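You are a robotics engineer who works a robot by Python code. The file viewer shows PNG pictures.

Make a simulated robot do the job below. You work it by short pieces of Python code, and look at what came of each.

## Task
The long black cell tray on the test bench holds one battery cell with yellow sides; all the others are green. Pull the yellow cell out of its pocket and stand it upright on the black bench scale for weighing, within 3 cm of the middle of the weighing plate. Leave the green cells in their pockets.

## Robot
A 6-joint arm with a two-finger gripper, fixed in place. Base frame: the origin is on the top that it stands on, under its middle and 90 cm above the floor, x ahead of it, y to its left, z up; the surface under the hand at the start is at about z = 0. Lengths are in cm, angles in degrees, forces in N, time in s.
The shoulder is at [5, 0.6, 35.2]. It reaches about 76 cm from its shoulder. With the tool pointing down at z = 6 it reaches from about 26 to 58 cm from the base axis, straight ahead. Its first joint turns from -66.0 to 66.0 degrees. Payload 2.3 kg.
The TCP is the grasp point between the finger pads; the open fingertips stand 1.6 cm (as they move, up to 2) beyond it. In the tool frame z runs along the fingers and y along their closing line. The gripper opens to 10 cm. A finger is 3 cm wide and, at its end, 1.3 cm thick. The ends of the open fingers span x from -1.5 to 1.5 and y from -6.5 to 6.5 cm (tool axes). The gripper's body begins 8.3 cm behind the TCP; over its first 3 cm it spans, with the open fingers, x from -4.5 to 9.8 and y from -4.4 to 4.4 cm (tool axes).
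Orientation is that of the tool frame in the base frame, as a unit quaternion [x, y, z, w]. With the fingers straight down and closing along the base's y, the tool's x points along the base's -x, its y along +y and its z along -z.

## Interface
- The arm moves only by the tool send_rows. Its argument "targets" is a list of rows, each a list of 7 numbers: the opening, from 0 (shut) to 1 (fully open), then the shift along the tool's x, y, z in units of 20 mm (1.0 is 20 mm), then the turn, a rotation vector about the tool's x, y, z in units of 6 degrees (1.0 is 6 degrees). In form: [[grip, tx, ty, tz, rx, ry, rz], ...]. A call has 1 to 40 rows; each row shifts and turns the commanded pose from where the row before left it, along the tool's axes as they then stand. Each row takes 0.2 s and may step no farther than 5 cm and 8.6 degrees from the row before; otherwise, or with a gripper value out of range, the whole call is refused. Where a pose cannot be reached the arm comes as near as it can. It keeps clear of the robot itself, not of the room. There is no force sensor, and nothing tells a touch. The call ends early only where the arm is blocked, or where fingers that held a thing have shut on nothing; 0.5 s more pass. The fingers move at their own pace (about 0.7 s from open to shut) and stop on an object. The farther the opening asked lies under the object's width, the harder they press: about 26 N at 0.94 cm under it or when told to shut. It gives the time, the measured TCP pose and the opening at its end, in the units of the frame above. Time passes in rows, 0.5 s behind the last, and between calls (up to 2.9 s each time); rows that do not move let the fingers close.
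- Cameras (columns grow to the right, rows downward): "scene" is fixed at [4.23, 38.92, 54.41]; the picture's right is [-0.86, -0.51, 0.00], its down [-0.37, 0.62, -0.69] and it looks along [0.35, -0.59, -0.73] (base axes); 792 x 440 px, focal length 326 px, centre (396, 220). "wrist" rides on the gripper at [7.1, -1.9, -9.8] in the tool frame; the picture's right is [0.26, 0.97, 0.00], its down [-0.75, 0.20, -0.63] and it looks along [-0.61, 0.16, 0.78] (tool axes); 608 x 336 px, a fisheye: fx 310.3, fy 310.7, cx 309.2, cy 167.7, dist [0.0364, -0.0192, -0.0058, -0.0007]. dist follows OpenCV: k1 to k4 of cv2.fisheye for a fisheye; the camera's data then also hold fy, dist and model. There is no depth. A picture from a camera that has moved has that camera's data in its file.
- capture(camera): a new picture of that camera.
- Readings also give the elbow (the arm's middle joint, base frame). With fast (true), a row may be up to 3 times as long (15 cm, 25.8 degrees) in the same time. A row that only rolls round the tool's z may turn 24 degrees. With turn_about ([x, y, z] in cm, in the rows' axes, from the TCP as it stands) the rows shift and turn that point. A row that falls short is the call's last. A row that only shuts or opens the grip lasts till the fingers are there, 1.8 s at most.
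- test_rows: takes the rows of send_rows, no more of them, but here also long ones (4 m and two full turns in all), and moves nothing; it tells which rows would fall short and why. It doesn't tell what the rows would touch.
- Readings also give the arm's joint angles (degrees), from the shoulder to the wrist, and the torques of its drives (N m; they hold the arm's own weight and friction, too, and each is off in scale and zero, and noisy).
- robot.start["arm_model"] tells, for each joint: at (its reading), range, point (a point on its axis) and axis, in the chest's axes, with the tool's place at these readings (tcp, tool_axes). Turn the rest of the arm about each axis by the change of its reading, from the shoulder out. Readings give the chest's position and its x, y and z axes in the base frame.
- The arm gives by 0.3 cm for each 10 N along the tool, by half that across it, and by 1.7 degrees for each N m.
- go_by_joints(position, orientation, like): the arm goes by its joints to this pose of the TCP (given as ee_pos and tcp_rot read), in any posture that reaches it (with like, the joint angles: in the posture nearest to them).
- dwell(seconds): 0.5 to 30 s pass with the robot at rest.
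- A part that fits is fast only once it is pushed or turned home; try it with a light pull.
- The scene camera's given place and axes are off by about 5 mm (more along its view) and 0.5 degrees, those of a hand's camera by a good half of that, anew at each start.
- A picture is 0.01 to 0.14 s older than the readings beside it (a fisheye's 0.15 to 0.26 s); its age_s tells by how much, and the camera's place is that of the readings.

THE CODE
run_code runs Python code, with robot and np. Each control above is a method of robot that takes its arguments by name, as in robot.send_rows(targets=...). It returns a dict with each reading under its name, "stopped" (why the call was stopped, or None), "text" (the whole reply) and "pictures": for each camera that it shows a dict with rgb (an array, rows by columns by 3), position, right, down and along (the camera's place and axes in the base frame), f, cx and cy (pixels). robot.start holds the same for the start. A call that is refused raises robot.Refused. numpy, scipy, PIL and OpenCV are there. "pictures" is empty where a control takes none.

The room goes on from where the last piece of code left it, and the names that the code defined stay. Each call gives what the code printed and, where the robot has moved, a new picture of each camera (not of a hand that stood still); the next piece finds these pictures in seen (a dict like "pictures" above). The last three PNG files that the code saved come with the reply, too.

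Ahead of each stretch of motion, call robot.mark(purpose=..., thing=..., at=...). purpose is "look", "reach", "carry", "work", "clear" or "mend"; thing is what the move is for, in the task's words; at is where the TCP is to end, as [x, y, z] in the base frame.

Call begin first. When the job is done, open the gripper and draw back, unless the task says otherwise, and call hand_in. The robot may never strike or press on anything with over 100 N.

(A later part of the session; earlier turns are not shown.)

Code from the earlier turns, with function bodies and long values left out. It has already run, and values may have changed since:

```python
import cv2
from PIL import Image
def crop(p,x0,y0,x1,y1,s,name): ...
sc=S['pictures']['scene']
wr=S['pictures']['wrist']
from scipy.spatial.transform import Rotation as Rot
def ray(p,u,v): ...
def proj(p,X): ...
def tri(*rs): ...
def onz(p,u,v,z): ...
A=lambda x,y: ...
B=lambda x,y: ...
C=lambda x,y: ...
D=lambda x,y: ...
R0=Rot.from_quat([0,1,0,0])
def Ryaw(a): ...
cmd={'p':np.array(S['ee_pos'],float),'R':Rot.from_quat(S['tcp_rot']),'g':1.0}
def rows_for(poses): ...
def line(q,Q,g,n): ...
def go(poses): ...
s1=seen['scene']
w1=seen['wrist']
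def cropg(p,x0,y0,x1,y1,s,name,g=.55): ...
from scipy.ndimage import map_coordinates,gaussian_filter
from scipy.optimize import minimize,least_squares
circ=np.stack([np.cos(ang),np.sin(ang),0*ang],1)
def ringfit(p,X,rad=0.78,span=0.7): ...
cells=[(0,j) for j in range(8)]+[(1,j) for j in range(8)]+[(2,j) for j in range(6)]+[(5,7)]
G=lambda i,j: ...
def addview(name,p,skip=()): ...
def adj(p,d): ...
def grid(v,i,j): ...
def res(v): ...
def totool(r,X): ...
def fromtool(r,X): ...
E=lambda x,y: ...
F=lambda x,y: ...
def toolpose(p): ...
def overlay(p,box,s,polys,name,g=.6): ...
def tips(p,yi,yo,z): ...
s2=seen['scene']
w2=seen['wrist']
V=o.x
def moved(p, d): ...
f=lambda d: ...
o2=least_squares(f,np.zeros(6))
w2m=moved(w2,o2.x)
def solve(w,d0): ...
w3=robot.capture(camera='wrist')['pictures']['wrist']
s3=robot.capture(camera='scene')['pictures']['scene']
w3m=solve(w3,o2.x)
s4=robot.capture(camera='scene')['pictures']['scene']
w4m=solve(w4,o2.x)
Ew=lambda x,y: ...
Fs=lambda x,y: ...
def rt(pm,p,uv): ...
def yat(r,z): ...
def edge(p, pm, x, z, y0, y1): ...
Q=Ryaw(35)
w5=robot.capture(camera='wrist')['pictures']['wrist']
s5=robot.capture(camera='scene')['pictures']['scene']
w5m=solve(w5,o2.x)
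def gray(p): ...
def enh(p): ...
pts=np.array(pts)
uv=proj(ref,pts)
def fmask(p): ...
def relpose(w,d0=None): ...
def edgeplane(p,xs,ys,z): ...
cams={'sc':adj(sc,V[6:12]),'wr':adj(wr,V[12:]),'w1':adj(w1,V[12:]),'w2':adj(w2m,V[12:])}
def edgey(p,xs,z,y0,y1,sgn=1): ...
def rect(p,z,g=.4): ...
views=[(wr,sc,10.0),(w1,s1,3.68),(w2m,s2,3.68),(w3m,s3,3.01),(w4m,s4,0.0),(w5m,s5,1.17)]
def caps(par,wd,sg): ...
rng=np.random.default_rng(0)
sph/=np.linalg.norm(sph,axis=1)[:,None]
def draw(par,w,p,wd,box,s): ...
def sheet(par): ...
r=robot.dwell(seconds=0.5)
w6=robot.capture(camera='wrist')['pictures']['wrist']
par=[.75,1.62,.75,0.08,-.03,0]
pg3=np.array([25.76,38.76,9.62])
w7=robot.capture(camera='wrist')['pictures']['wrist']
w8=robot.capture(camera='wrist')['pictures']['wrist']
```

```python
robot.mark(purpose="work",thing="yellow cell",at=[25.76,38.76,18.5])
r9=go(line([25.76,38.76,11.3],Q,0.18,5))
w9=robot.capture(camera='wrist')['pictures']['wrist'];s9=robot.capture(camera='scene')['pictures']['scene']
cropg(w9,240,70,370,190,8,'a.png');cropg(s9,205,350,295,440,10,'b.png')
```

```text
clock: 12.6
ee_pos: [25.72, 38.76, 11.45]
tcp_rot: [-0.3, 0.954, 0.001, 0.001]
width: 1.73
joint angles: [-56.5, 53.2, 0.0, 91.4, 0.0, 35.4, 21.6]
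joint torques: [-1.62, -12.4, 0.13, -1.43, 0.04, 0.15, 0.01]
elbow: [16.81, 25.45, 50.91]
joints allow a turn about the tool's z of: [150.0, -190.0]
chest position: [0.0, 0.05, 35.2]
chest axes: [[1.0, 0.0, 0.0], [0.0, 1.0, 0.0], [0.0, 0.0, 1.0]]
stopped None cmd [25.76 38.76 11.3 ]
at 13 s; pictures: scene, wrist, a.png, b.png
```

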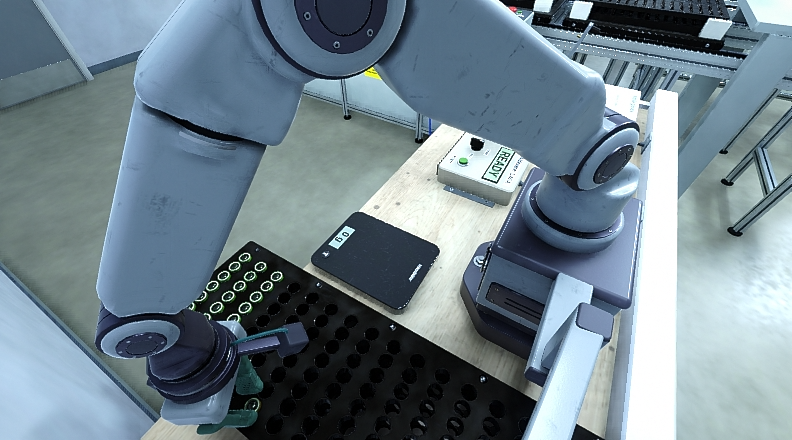

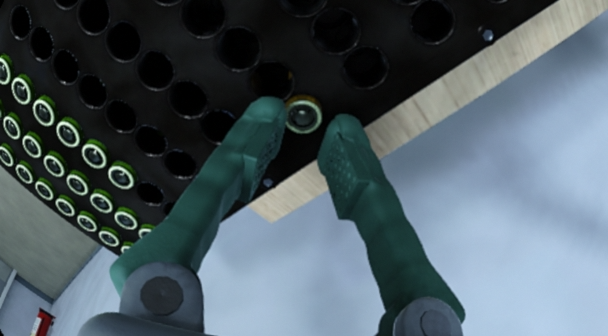

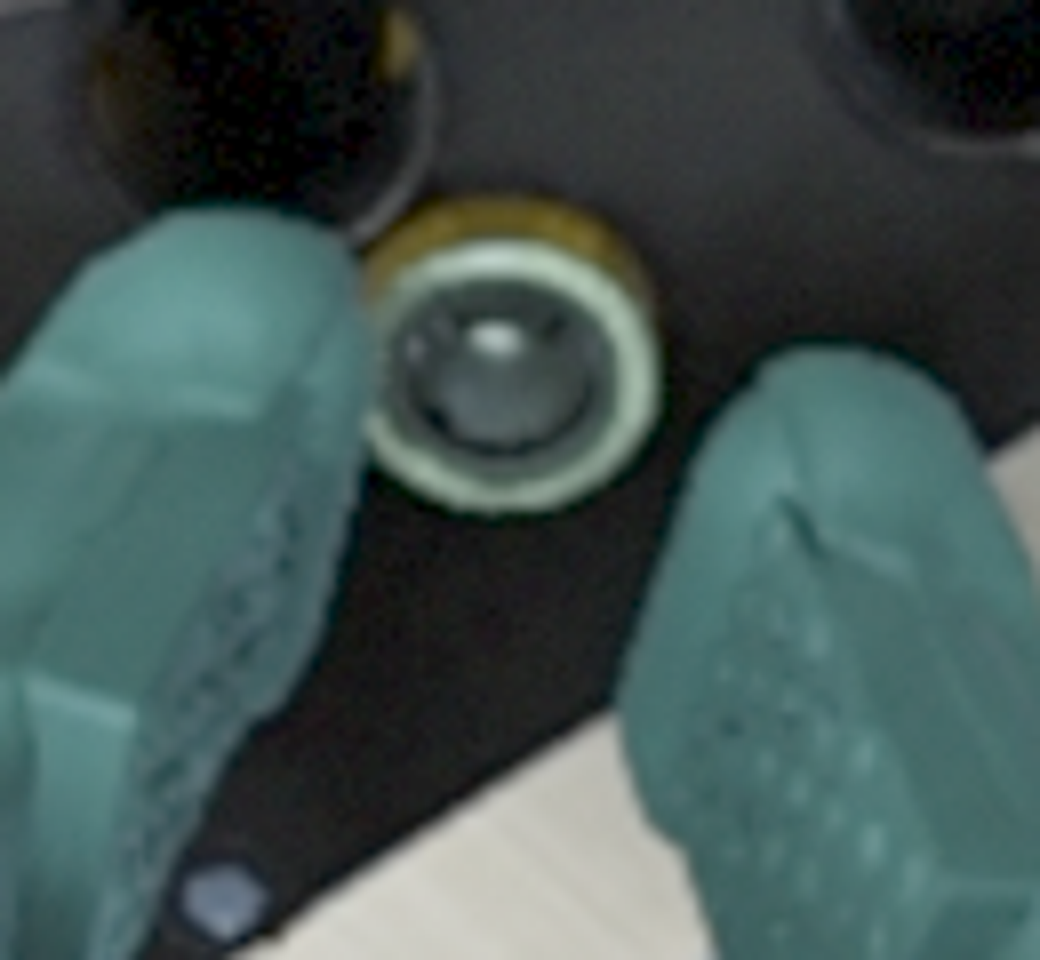

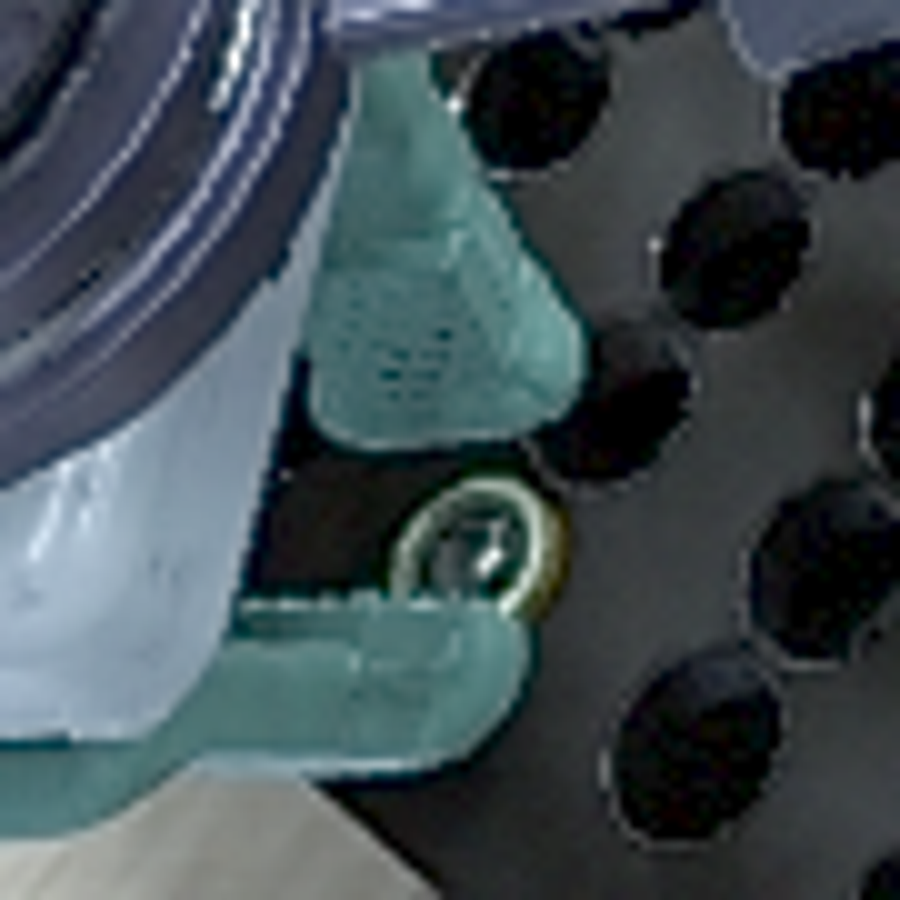

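```python
def gap(w,h):
    wa=adj(w,V[12:]);t,Rt=toolpose(w);e=[]
    for sg in(-1,1):
        ys=np.linspace(sg*(h-.35),sg*(h+.5),400);acc=0
        for xx in (np.linspace(-.95,-.75,7)):
            q=proj(wa,np.stack([xx+0*ys,ys,1.5+0*ys],1)@Rt.T+t);a=w['rgb'].astype(float)
            acc=acc+map_coordinates(a[...,1]+a[...,2]-2*a[...,0],[q[:,1],q[:,0]],order=1)
        e.append(ys[np.argmax(np.gradient(gaussian_filter(acc,15)))])
    return np.round(e,3),round(e[1]-e[0],3)
def track(w,wref=w9):
    out=[]
    for (u,v) in((257,158),(350,180)):
        tpl=cv2.resize(gray(wref)[v-12:v+12,u-12:u+12],None,fx=8,fy=8,interpolation=cv2.INTER_CUBIC)
        im=cv2.resize(gray(w)[v-24:v+24,u-34:u+34],None,fx=8,fy=8,interpolation=cv2.INTER_CUBIC)
        m=cv2.matchTemplate(im,tpl,cv2.TM_CCOEFF_NORMED);_,_,_,l=cv2.minMaxLoc(m)
        r_=rt(w,adj(w,V[12:]),(u-22+l[0]/8,v-12+l[1]/8));out.append(yat(r_,-1.9)[1])
    return np.array(out)*9.0/5.55
t9=track(w9)
for nm,w,h in(('3',w3,1.5),('5',w5,.72),('6',w6,.6),('7',w7,1.18),('8',w8,.9),('9',w9,.9)):
    print(nm,gap(w,h),(track(w)-t9).round(3))
def relpose2(w):
    m=fmask(w)|fmask(w2)
    ok=np.array([8<u<600 and 8<v<330 and not m[int(v),int(u)] for u,v in uv]);ok[5*8+7]=False
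    p0=uv[ok].astype('float32');p1,st,er=cv2.calcOpticalFlowPyrLK(enh(w2),enh(w),p0[:,None],None,winSize=(31,31),maxLevel=2)
    st=st[:,0]>0;p1=p1[:,0]
    f=lambda d:(proj(adj(moved(w2m,d),V[12:]),pts[ok][st])-p1[st]).ravel()
    o=least_squares(f,np.zeros(6),loss='soft_l1',f_scale=.1);q=moved(w2m,o.x);q['rgb']=w['rgb'];return q,o.x
for nm,w in(('2',w2),('3',w3),('5',w5),('6',w6),('7',w7),('8',w8),('9',w9)):
    q,d=relpose2(w);x=ringfit(adj(q,V[12:]),grid(V,5,7),rad=.84,span=.1)[1];t,Rt=toolpose(q)
    print(nm,d[:3].round(3),x.round(3),'in tool',(Rt.T@(np.r_[x[:2],V[2]]-t)).round(3))
```

```text
3 (array([-1.544,  1.484]), np.float64(3.029)) [-0.658  0.571]
5 (array([-0.711,  0.69 ]), np.float64(1.4)) [ 0.193 -0.139]
6 (array([-0.587,  0.576]), np.float64(1.163)) [ 0.332 -0.243]
7 (array([-1.113,  1.075]), np.float64(2.188)) [-0.229  0.201]
8 (array([-0.902,  0.872]), np.float64(1.773)) [0.   0.01]
9 (array([-0.897,  0.878]), np.float64(1.775)) [0. 0.]
2 [ 0. -0.  0.] [25.884 39.235  0.834] in tool [ 0.197 -0.259  1.94 ]
3 [ 0.078 -0.048 -0.031] [25.874 39.248  0.837] in tool [ 0.228 -0.157  1.909]
5 [-0.001 -0.255 -0.073] [25.897 39.265  0.827] in tool [ 0.015 -0.034  1.868]
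6 [-0.025 -0.257  0.069] [25.862 39.259  0.843] in tool [ 0.031 -0.032  2.01 ]
7 [-0.016 -0.214  0.101] [25.849 39.286  0.832] in tool [ 0.06  -0.033  2.041]
8 [-0.047 -0.285 -0.111] [25.887 39.255  0.832] in tool [-0.024 -0.04   1.83 ]
9 [ 0.275 -0.738  1.225] [26.046 39.046  0.838] in tool [ 0.053 -0.072  3.174]
at 13 s; pictures: none, as the robot has not moved
```

```python
solve(w9,o2.x*[1,.5,1,1,1,1])
pg4=np.array([25.78,38.76,9.45])
robot.mark(purpose="mend",thing="yellow cell",at=[float(x) for x in pg4])
r10=go(line(pg4,Q,0.22,4)+[(pg4,Q,0.22),(pg4,Q,0.152),(pg4,Q,0.152),(pg4,Q,0.152)])
def look(h):
    w=robot.capture(camera='wrist')['pictures']['wrist'];s=robot.capture(camera='scene')['pictures']['scene']
    print('gap',gap(w,h));cropg(w,240,70,370,190,8,'a.png');cropg(s,205,350,295,440,10,'b.png');return w,s
w10,s10=look(.76)
q,d=relpose2(w10);x=ringfit(adj(q,V[12:]),grid(V,5,7),rad=.84,span=.1)[1];t,Rt=toolpose(q)
print(d[:3].round(3),x.round(3),'in tool',(Rt.T@(np.r_[x[:2],V[2]]-t)).round(3))
```

```text
[ 0.06  0.27 -0.23 -0.12 -0.12  0.22] 0.12 reported [25.75 38.99 11.34] tcp [25.81 39.26 11.11] cell top in tool [-0.03 -0.06  3.33]
clock: 14.5
ee_pos: [25.81, 38.83, 9.73]
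tcp_rot: [-0.3, 0.954, 0.002, 0.002]
width: 1.51
joint angles: [-56.5, 55.5, 0.0, 90.8, -0.1, 33.4, 21.6]
joint torques: [-1.9, -8.25, 0.16, -0.55, 0.08, -0.11, 0.04]
elbow: [17.04, 25.83, 49.28]
joints allow a turn about the tool's z of: [150.0, -190.0]
chest position: [0.0, 0.05, 35.2]
chest axes: [[1.0, 0.0, 0.0001], [0.0, 1.0, 0.0001], [-0.0001, -0.0001, 1.0]]
stopped None cmd [25.78 38.76  9.45]
gap (array([-0.759,  0.744]), np.float64(1.504))
[ 0.001 -0.207 -0.097] [25.878 39.319  0.824] in tool [ 0.038 -0.021  1.844]
at 15 s; pictures: scene, wrist, a.png, b.png
```

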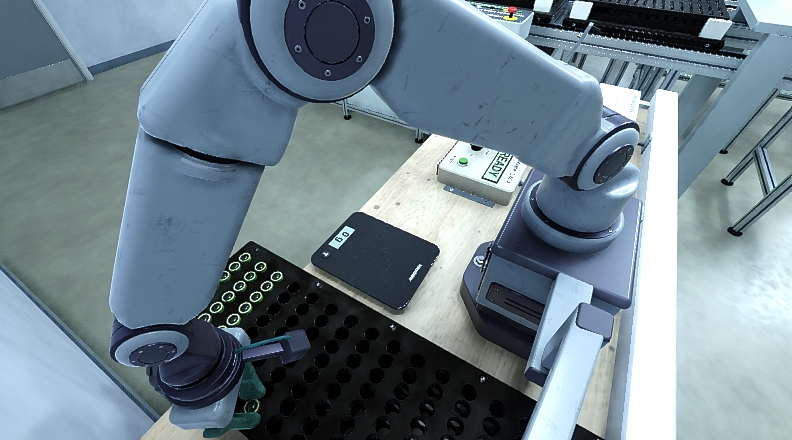

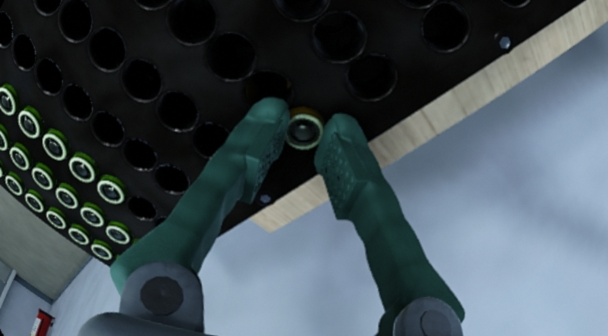

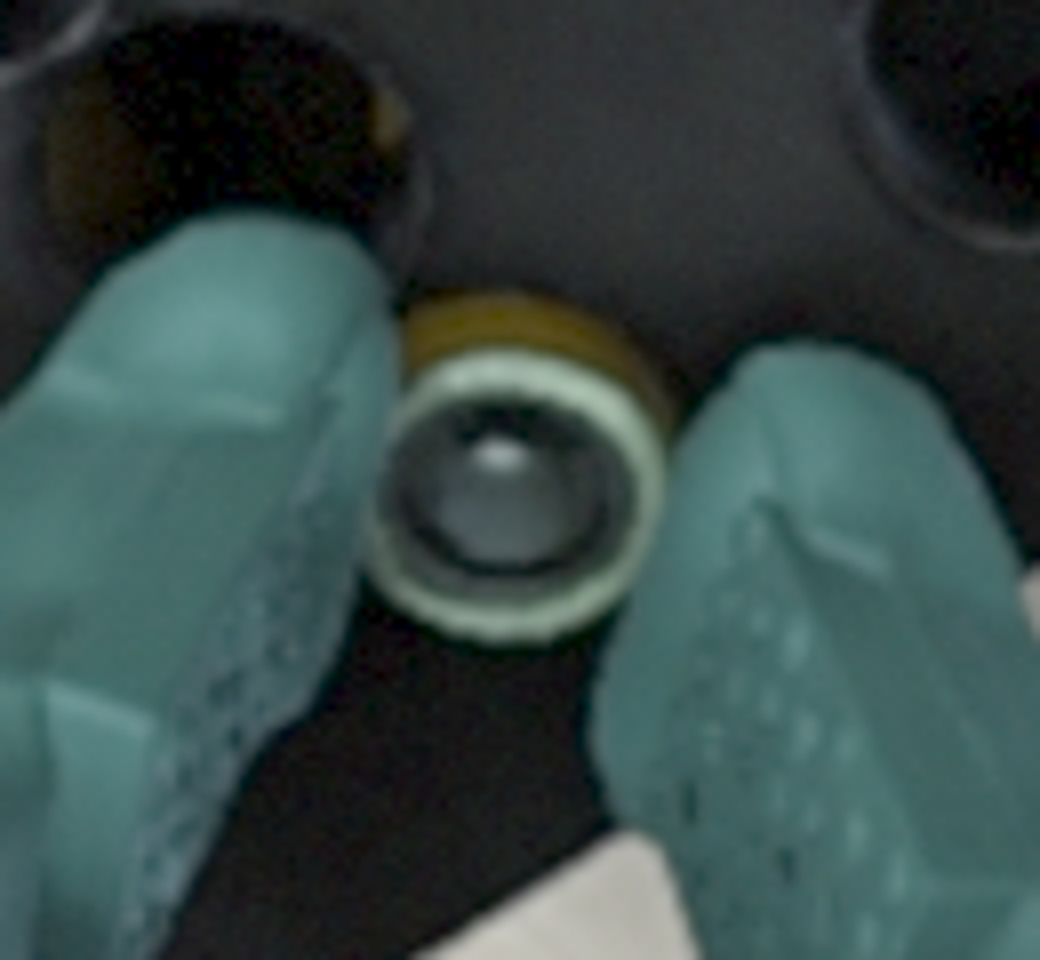

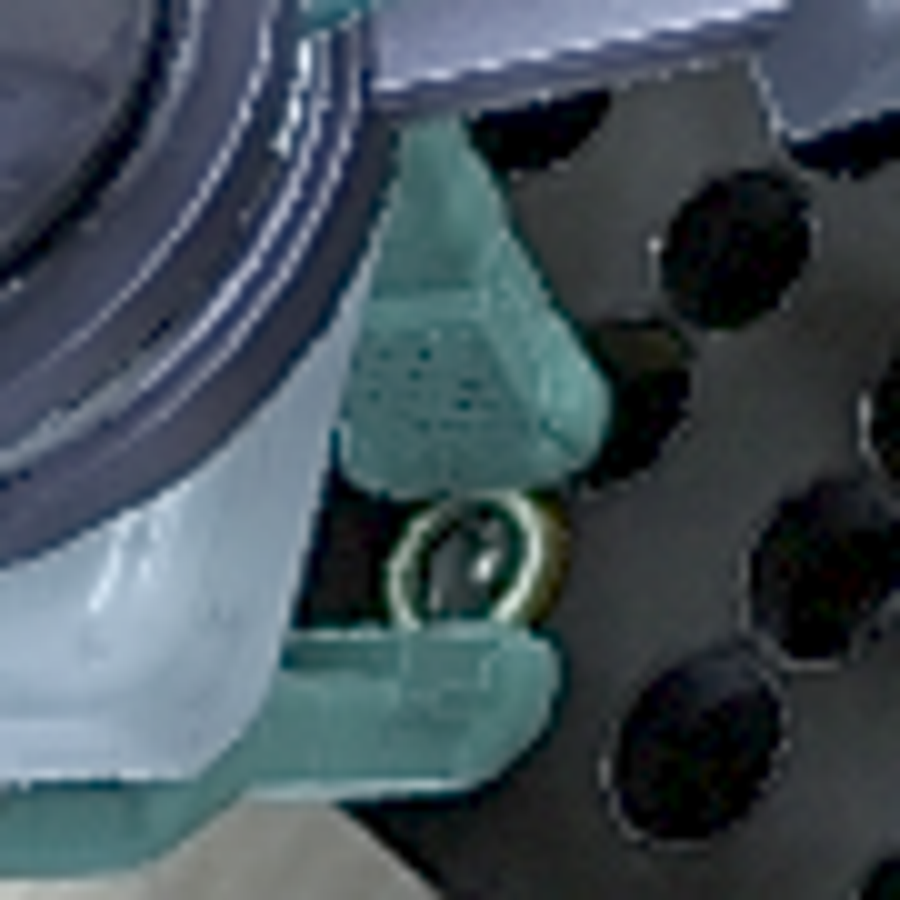

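```python
robot.mark(purpose="work",thing="yellow cell",at=[25.8,38.78,18.5])
r11=go(line([25.8,38.78,11.0],Q,0.152,5))
w11,s11=look(.76)
```

```text
clock: 15.8
ee_pos: [25.87, 38.78, 11.08]
tcp_rot: [-0.3, 0.954, 0.002, 0.001]
width: 1.46
joint angles: [-56.3, 53.6, 0.0, 91.4, 0.0, 34.9, 21.4]
joint torques: [-1.3, -12.28, 0.14, -1.2, 0.07, 0.09, -0.06]
elbow: [17.0, 25.37, 50.74]
joints allow a turn about the tool's z of: [150.0, -190.0]
chest position: [0.0, 0.05, 35.2]
chest axes: [[1.0, 0.0, 0.0], [0.0, 1.0, 0.0], [0.0, 0.0, 1.0]]
stopped None cmd [25.8  38.78 11.  ]
gap (array([-0.747,  0.719]), np.float64(1.465))
at 16 s; pictures: scene, wrist, a.png, b.png
```

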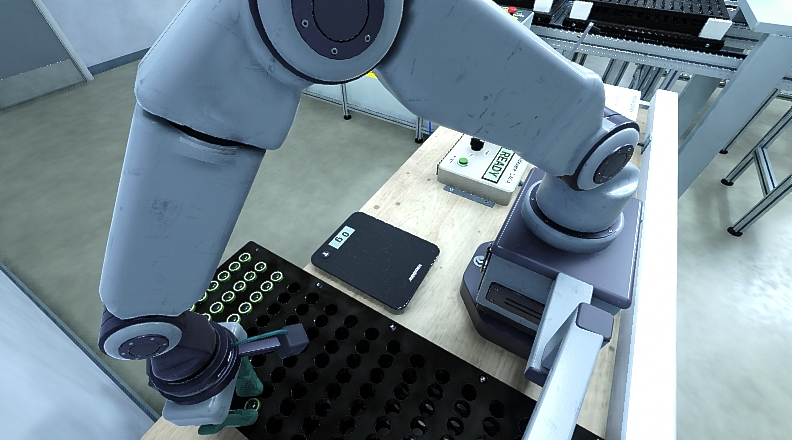

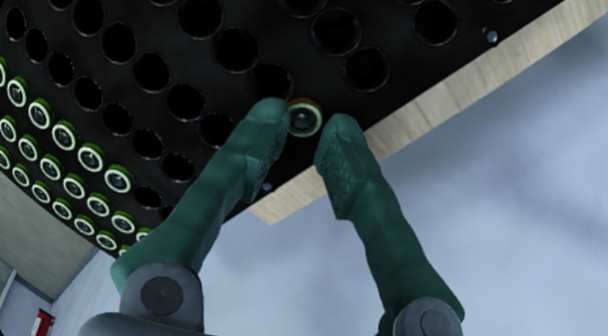

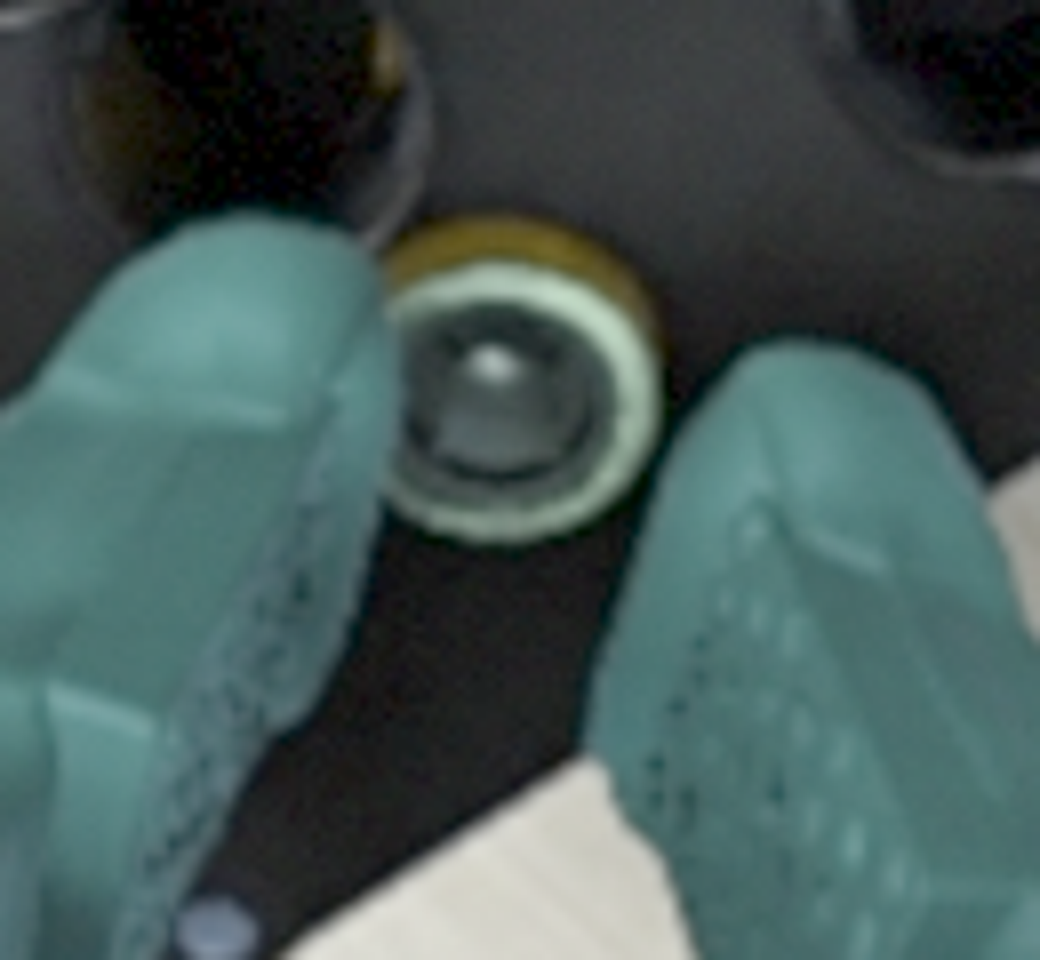

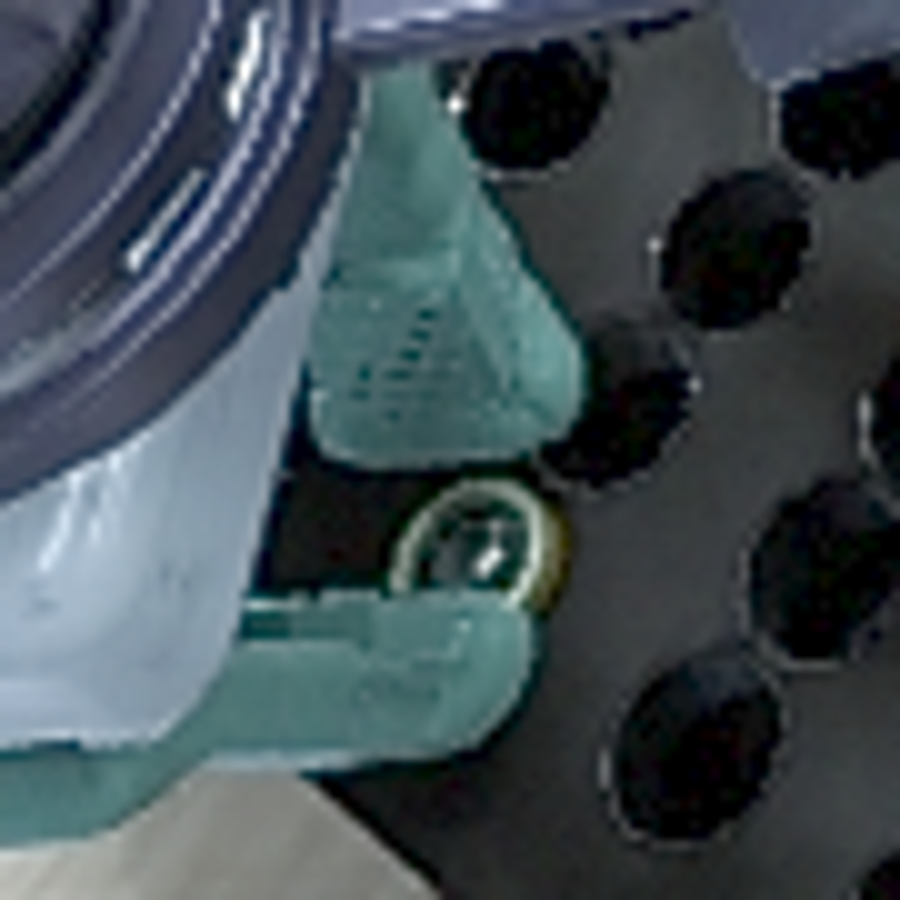

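```python
Q=Ryaw(90)
pa=np.array([25.79,38.33,11.0]);pb=np.array([25.79,38.33,9.45])
robot.mark(purpose="mend",thing="yellow cell",at=[float(x) for x in pb])
P=line(pa,Q,0.30,10)
P+= [(pa+(pb-pa)*s,Q,0.30) for s in(.3,.7,1,1)]
r12=go(P)
def look(h):
    w=robot.capture(camera='wrist')['pictures']['wrist'];s=robot.capture(camera='scene')['pictures']['scene']
    print('gap',gap(w,h));cropg(w,240,70,370,190,8,'a.png');cropg(s,205,350,295,440,10,'b.png');return w,s
w12,s12=look(1.5)
```

```text
clock: 18.9
ee_pos: [25.72, 38.48, 9.83]
tcp_rot: [-0.705, 0.709, 0.001, 0.0]
width: 2.85
joint angles: [-56.1, 55.1, 0.0, 91.8, 0.2, 33.0, -33.8]
joint torques: [-1.85, -8.88, 0.21, -0.79, 0.0, -0.76, 0.02]
elbow: [17.38, 25.42, 50.38]
joints allow a turn about the tool's z of: [200.0, -140.0]
chest position: [0.0, 0.05, 35.2]
chest axes: [[1.0, 0.0, 0.0001], [0.0, 1.0, 0.0001], [-0.0001, -0.0001, 1.0]]
stopped None cmd [25.79 38.33  9.45]
gap (array([-1.491,  1.421]), np.float64(2.911))
at 19 s; pictures: scene, wrist, a.png, b.png
```

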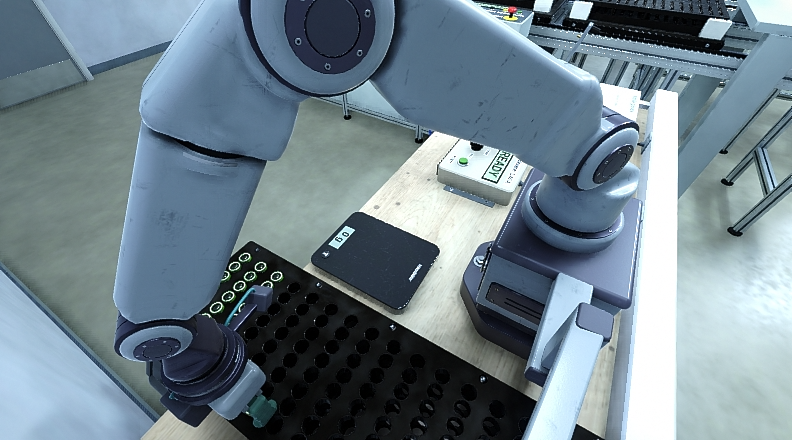

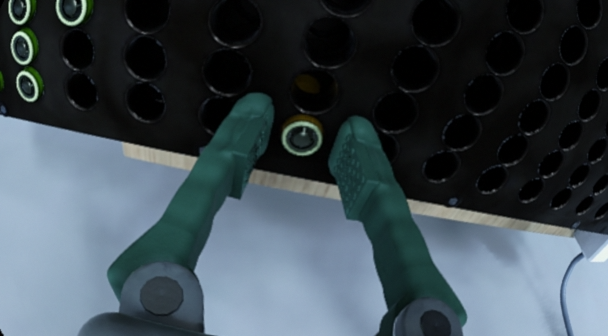

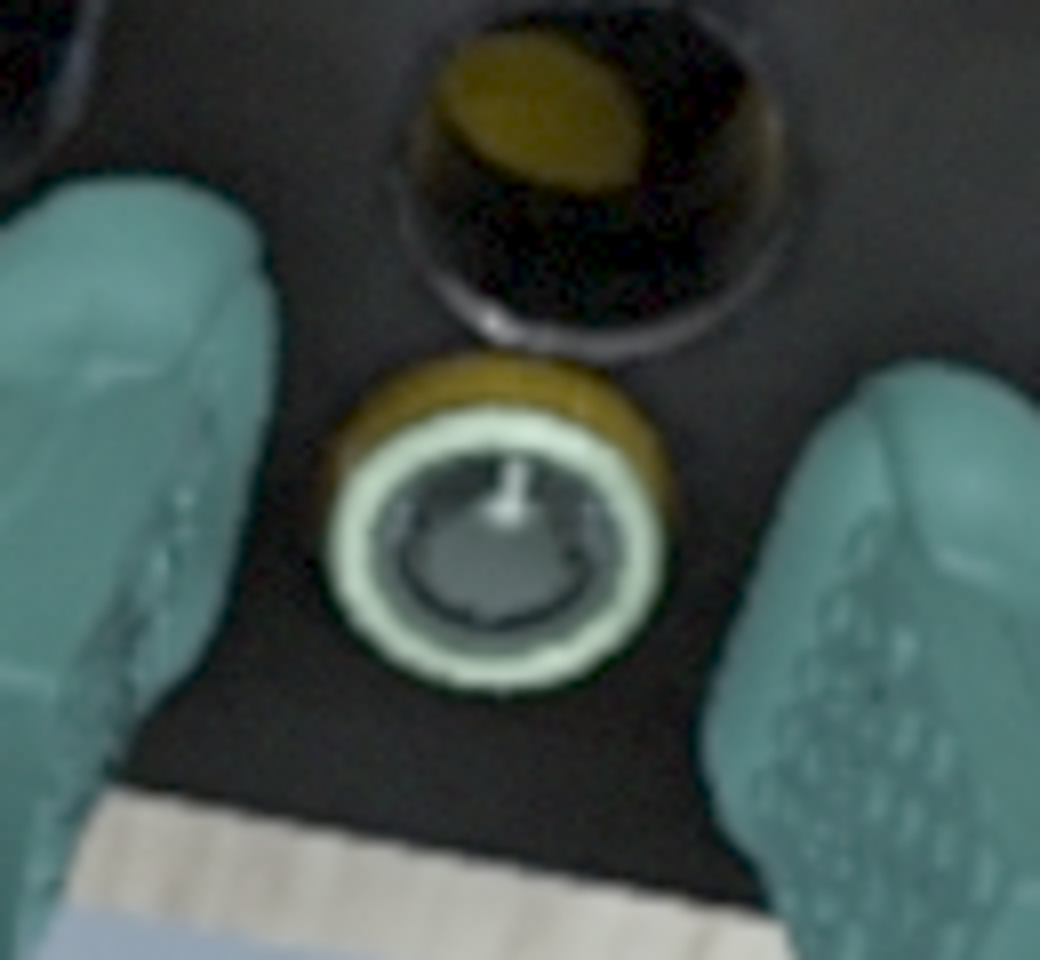

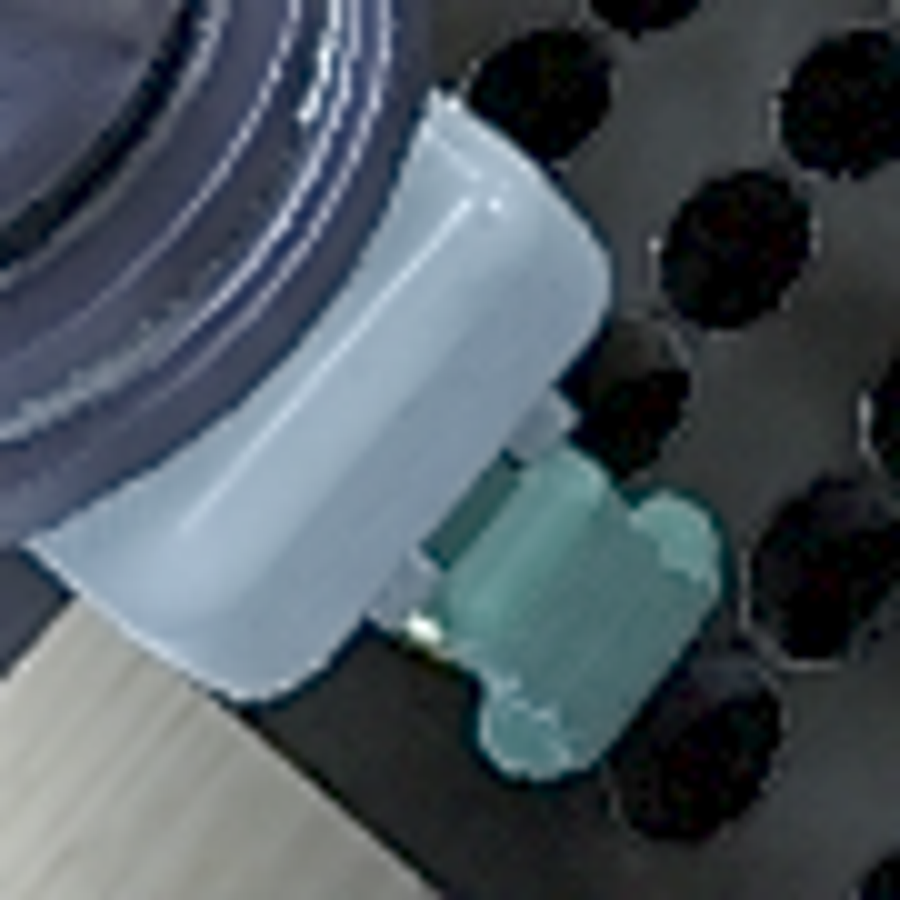

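```python
def solveall(w,d0,z=7.3):
    # ring fits and pocket-rim fits
    d=np.array(d0,float)
    g=gaussian_filter((w['rgb'].mean(2)/255)**.5,.8);m=fmask(w)
    for it in range(2):
        wa=adj(moved(w,d),V[12:]);ob=[]
        for i in range(0,12):
            for j in range(8):
                X=grid(V,i,j);iscell=(i,j) in cells
                if not iscell:X[2]=z
                q=proj(wa,X+1.15*circ)
                if q.min()<1 or q[:,0].max()>606 or q[:,1].max()>334: continue
                if (i,j)!=(5,7) and m[q[:,1].astype(int),q[:,0].astype(int)].mean()>.2: continue
                if iscell: ob.append((X,ringfit(wa,X,span=.3)[0],1.0))
                else:
                    def f(v):
                        a=proj(wa,X+[v[0],v[1],0]+.85*circ);b=proj(wa,X+[v[0],v[1],0]+1.08*circ)
                        return map_coordinates(g,a.T[::-1],order=1,mode='nearest').mean()-map_coordinates(g,b.T[::-1],order=1,mode='nearest').mean()
                    v=minimize(f,[0,0],method='Nelder-Mead',options={'initial_simplex':[[0,0],[.1,0],[0,.1]],'xatol':2e-3}).x
                    ob.append((X,proj(wa,X+[v[0],v[1],0])[0],.5))
        XX=np.array([o[0] for o in ob]);UU=np.array([o[1] for o in ob]);WW=np.array([o[2] for o in ob])
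        o=least_squares(lambda d:np.r_[((proj(adj(moved(w,d),V[12:]),XX)-UU)*WW[:,None]/.3).ravel(),d[3:]/.3],d,loss='soft_l1');d=o.x
    wm=moved(w,d);t,Rt=toolpose(wm);x=ringfit(adj(wm,V[12:]),grid(V,5,7),rad=.84,span=.1)[1]
    print(len(ob),d.round(2),'reported',toolpose(w)[0].round(2),'tcp',t.round(3),'cell',x.round(3),'in tool',(Rt.T@(np.r_[x[:2],V[2]]-t)).round(3));return wm
for w in(w2,w3,w8,w10):solveall(w,[.05,.25,-.2,0,0,0])
w12m=solveall(w12,[.2,.4,-.2,0,0,0])
```

```text
24 [ 0.06  0.37 -0.16  0.03 -0.2   0.35] reported [25.82 39.18  9.87] tcp [25.873 39.545  9.712] cell [25.866 39.221  0.834] in tool [ 0.207 -0.261  1.925]
24 [ 0.01  0.24 -0.21  0.   -0.12  0.41] reported [25.95 39.25  9.88] tcp [25.958 39.492  9.675] cell [25.862 39.226  0.836] in tool [ 0.243 -0.161  1.888]
25 [-0.15  0.23 -0.11  0.08 -0.18  0.38] reported [25.96 39.02  9.7 ] tcp [25.812 39.243  9.594] cell [25.856 39.223  0.831] in tool [-0.015 -0.042  1.809]
24 [-0.03  0.25 -0.17  0.01 -0.27  0.34] reported [25.9  39.08  9.75] tcp [25.867 39.332  9.572] cell [25.838 39.272  0.822] in tool [ 0.073 -0.03   1.786]
26 [ 0.04  0.38 -0.18  0.02 -0.25  0.05] reported [25.85 38.49  9.86] tcp [25.883 38.864  9.678] cell [25.88  39.224  0.835] in tool [-0.353  0.008  1.894]
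at 19 s; pictures: none, as the robot has not moved
```

```python
robot.mark(purpose="mend",thing="yellow cell",at=[float(x) for x in pb])
r13=go([(pb,Q,0.21),(pb,Q,0.166),(pb,Q,0.166)])
w13,s13=look(.83);w13m=solveall(w13,[.05,.35,-.2,0,0,0])
```

```text
clock: 20.1
ee_pos: [25.86, 38.58, 9.72]
tcp_rot: [-0.705, 0.709, 0.0, -0.001]
width: 1.68
joint angles: [-56.2, 55.3, 0.0, 91.6, 0.0, 33.1, -33.7]
joint torques: [-1.53, -9.84, 0.13, -0.95, 0.03, -0.22, -0.02]
elbow: [17.24, 25.59, 49.79]
joints allow a turn about the tool's z of: [200.0, -140.0]
chest position: [0.0, 0.05, 35.2]
chest axes: [[1.0, 0.0, 0.0], [0.0, 1.0, 0.0], [0.0, 0.0, 1.0]]
stopped None cmd [25.79 38.33  9.45]
gap (array([-0.863,  0.814]), np.float64(1.678))
27 [ 0.05  0.25 -0.27  0.06 -0.25  0.14] reported [25.83 38.64  9.85] tcp [25.881 38.889  9.579] cell [25.903 39.24   0.823] in tool [-0.348 -0.015  1.794]
at 20 s; pictures: scene, wrist, a.png, b.png
```

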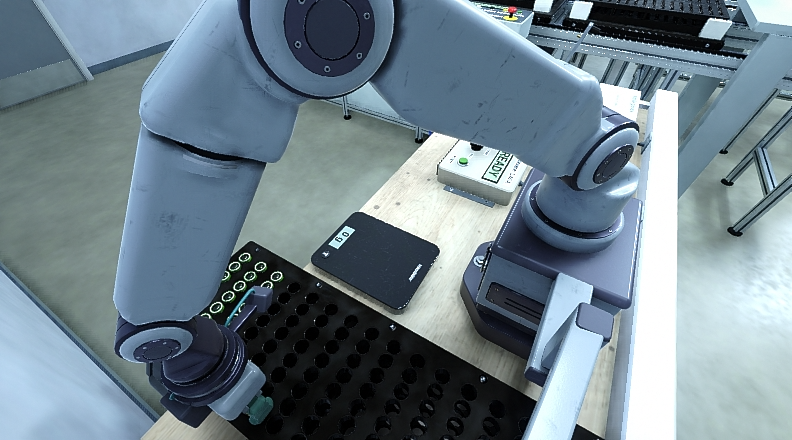

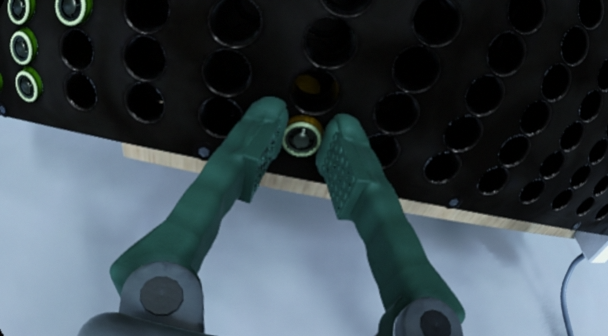

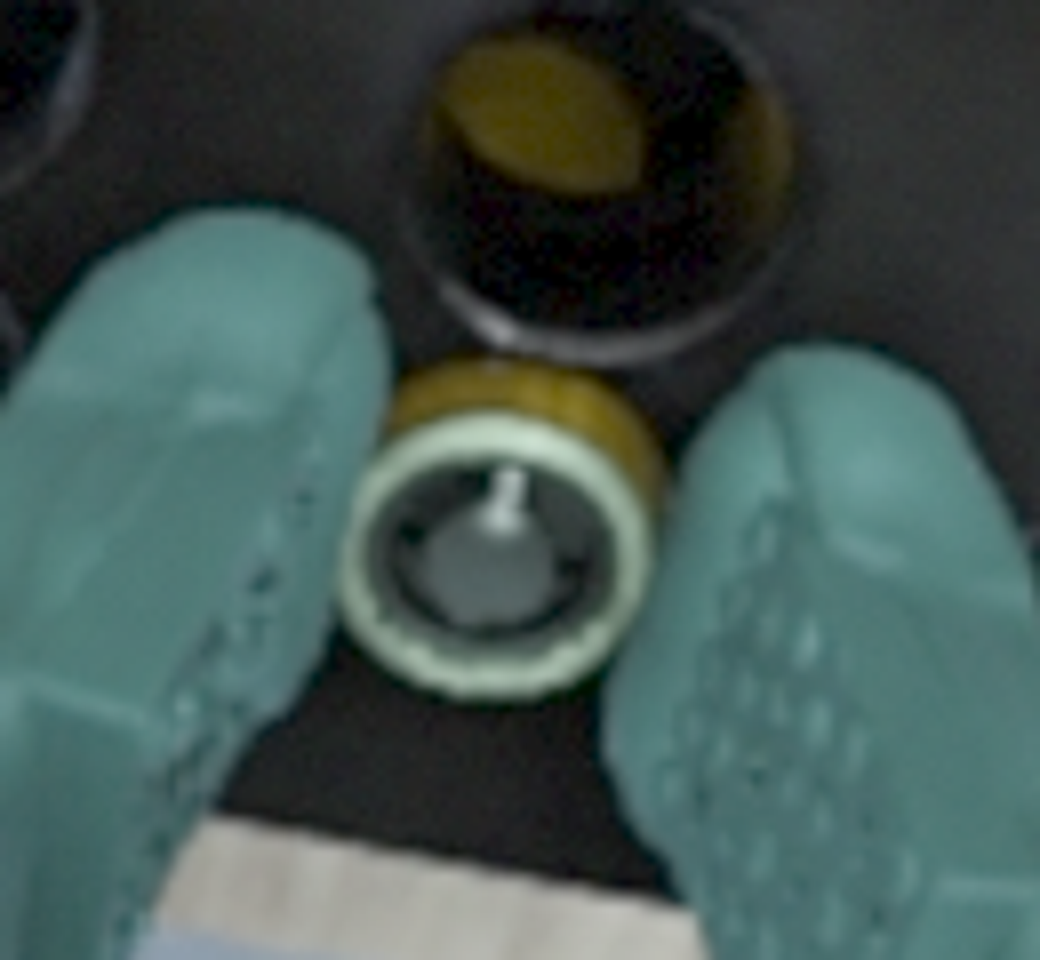

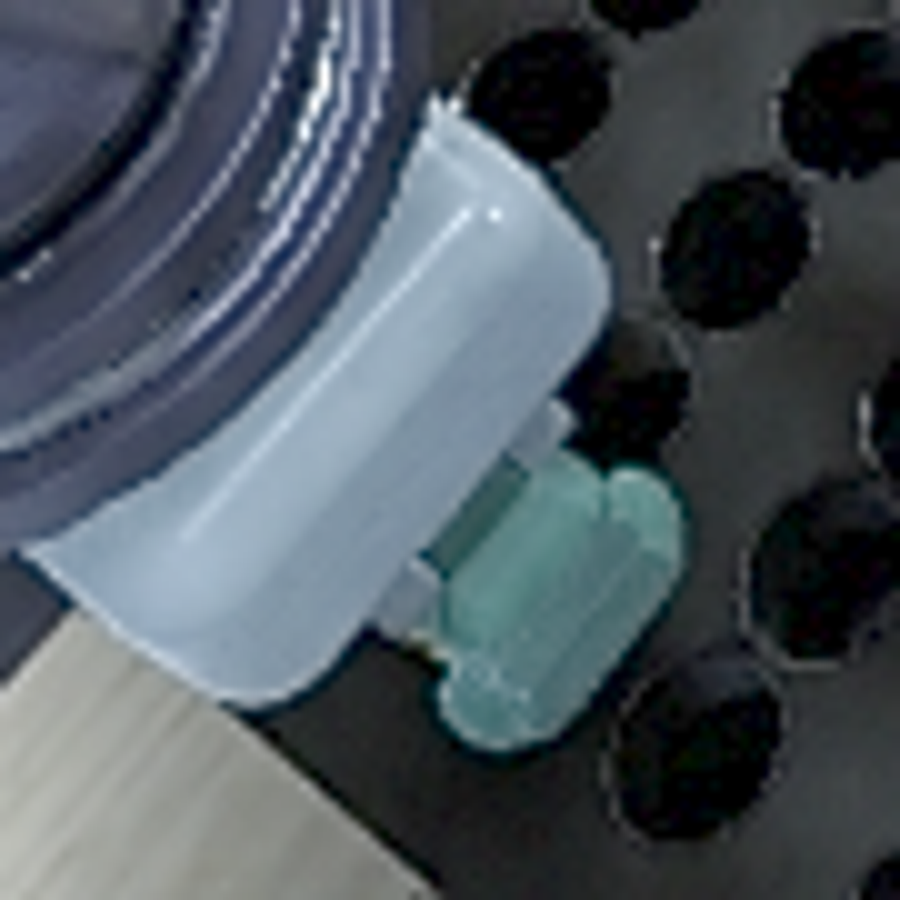

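```python
robot.mark(purpose="work",thing="yellow cell",at=[25.79,38.33,18.5])
r14=go(line([25.79,38.35,10.15],Q,0.166,3))
w14,s14=look(.83);w14m=solveall(w14,[.05,.35,-.2,0,0,0])
```

```text
clock: 21.2
ee_pos: [25.75, 38.27, 10.29]
tcp_rot: [-0.705, 0.709, 0.001, 0.0]
width: 1.67
joint angles: [-56.1, 54.3, 0.0, 92.3, 0.1, 33.3, -33.8]
joint torques: [-1.74, -12.67, 0.05, -1.03, 0.04, 0.07, 0.06]
elbow: [17.13, 25.41, 50.45]
joints allow a turn about the tool's z of: [200.0, -140.0]
chest position: [0.0, 0.05, 35.2]
chest axes: [[1.0, 0.0, 0.0], [0.0, 1.0, 0.0], [0.0, 0.0, 1.0]]
stopped None cmd [25.79 38.35 10.15]
gap (array([-0.844,  0.806]), np.float64(1.65))
27 [-0.09  0.25 -0.2  -0.02 -0.22  0.27] reported [25.95 38.51 10.23] tcp [25.869 38.752 10.024] cell [25.87  39.234  0.829] in tool [-0.48   0.006  2.238]
at 21 s; pictures: scene, wrist, a.png, b.png
```

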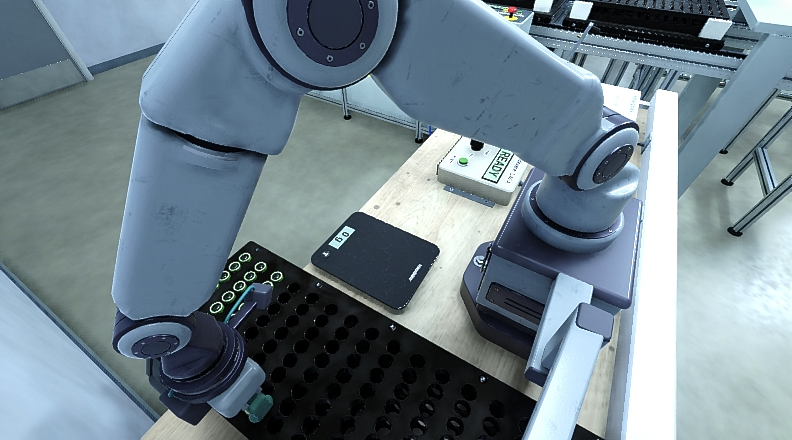

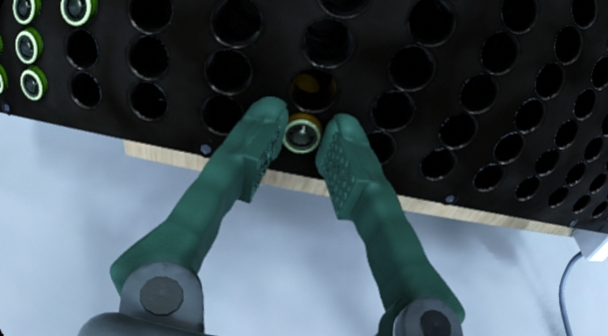

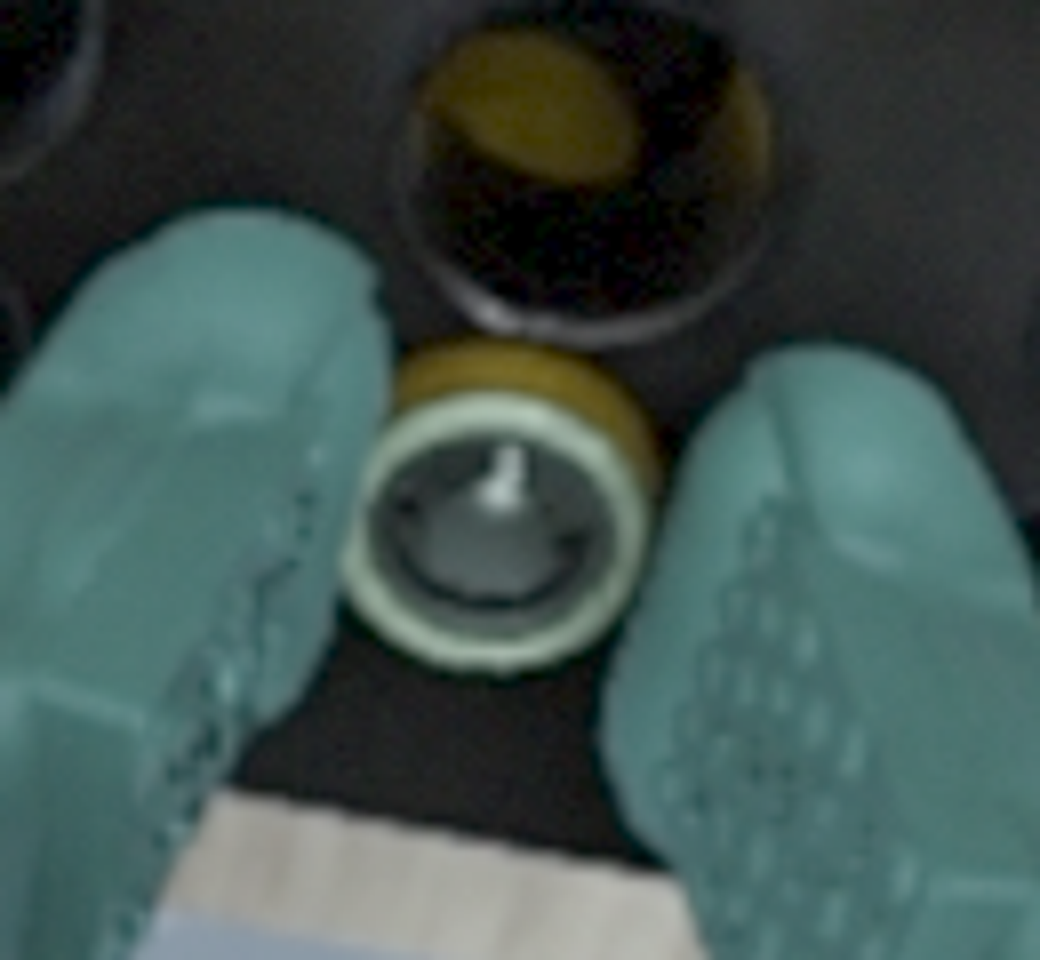

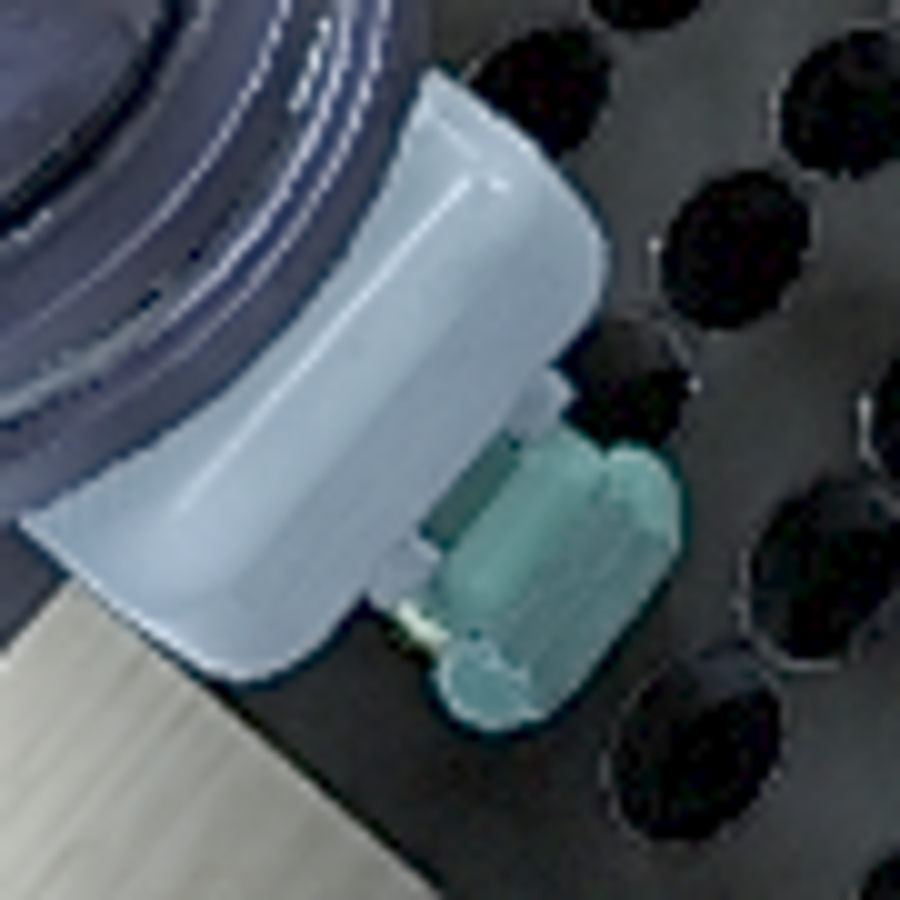

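```python
def Rtilt(pitch,roll): return Rot.from_euler('x',roll,degrees=True)*Rot.from_euler('y',pitch,degrees=True)*R0
Bm=np.array([-0.75,-0.02,1.53]);OFF=np.array([0.06,0.5,-0.17])
Q=Rtilt(30,4.5);print(Q.as_matrix().round(2))
def lineB(b,Q,g,n,arch=0):
    b0=cmd['p']+cmd['R'].apply(Bm);b=np.array(b,float);rv=(cmd['R'].inv()*Q).as_rotvec();out=[]
    for i in range(1,n+1):
        t=i/n;s=t*t*(3-2*t);Ri=cmd['R']*Rot.from_rotvec(rv*s)
        out.append((b0+(b-b0)*s+[0,0,arch*np.sin(np.pi*t)]-Ri.apply(Bm),Ri,cmd['g']+(g-cmd['g'])*s))
    return out
cellxy=np.array([25.87,39.225])
b1=np.array([25.87,39.14,9.2])-OFF
P=lineB(b1,Q,0.26,18,1.2)
print(robot.test_rows(targets=rows_for(P+[(P[-1][0]+[0,0,9],Q,.2)]))['text'])
robot.mark(purpose="mend",thing="yellow cell",at=[float(x) for x in P[-1][0]-[0,0,1.3]])
r15=go(P)
def balls(wm,g):
    t,Rt=toolpose(wm);y=g/2+.75;z=-7.45+np.sqrt(9.07**2-(y-3.0)**2)
    b=np.array([[-.75,-.02-y,z],[-.75,-.02+y,z]])@Rt.T+t;print('balls',b.round(3),'mid',b.mean(0).round(3));return b
w15,s15=look(1.3);w15m=solveall(w15,[.05,.3,-.2,0,0,0]);bb=balls(w15m,2.6)
```

```text
[[-0.87  0.   -0.5 ]
 [-0.04  1.    0.07]
 [ 0.5   0.08 -0.86]]
every row is in reach
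clock: 25.1
ee_pos: [25.82, 38.52, 11.21]
tcp_rot: [-0.01, 0.965, 0.039, -0.259]
width: 2.57
joint angles: [-45.5, 65.7, 0.0, 69.8, 26.3, 66.1, 28.9]
joint torques: [-1.27, -13.89, 0.1, -1.28, 0.34, 0.55, 0.05]
elbow: [23.27, 23.85, 44.86]
joints allow a turn about the tool's z of: [140.0, -200.0]
chest position: [0.0, 0.05, 35.2]
chest axes: [[1.0, 0.0, 0.0], [0.0, 1.0, 0.0], [0.0, 0.0, 1.0]]
stopped None cmd [25.92548095 38.5265564  11.06634746]
gap (array([-1.297,  1.263]), np.float64(2.56))
29 [ 0.01  0.2  -0.07  0.29 -0.14  0.86] reported [25.98 38.84 11.23] tcp [25.991 39.043 11.159] cell [25.815 39.242  0.828] in tool [-1.532 -0.091  3.016]
balls [[25.886 37.129  9.252]
 [25.829 41.214  9.606]] mid [25.858 39.171  9.429]
at 25 s; pictures: scene, wrist, a.png, b.png
```

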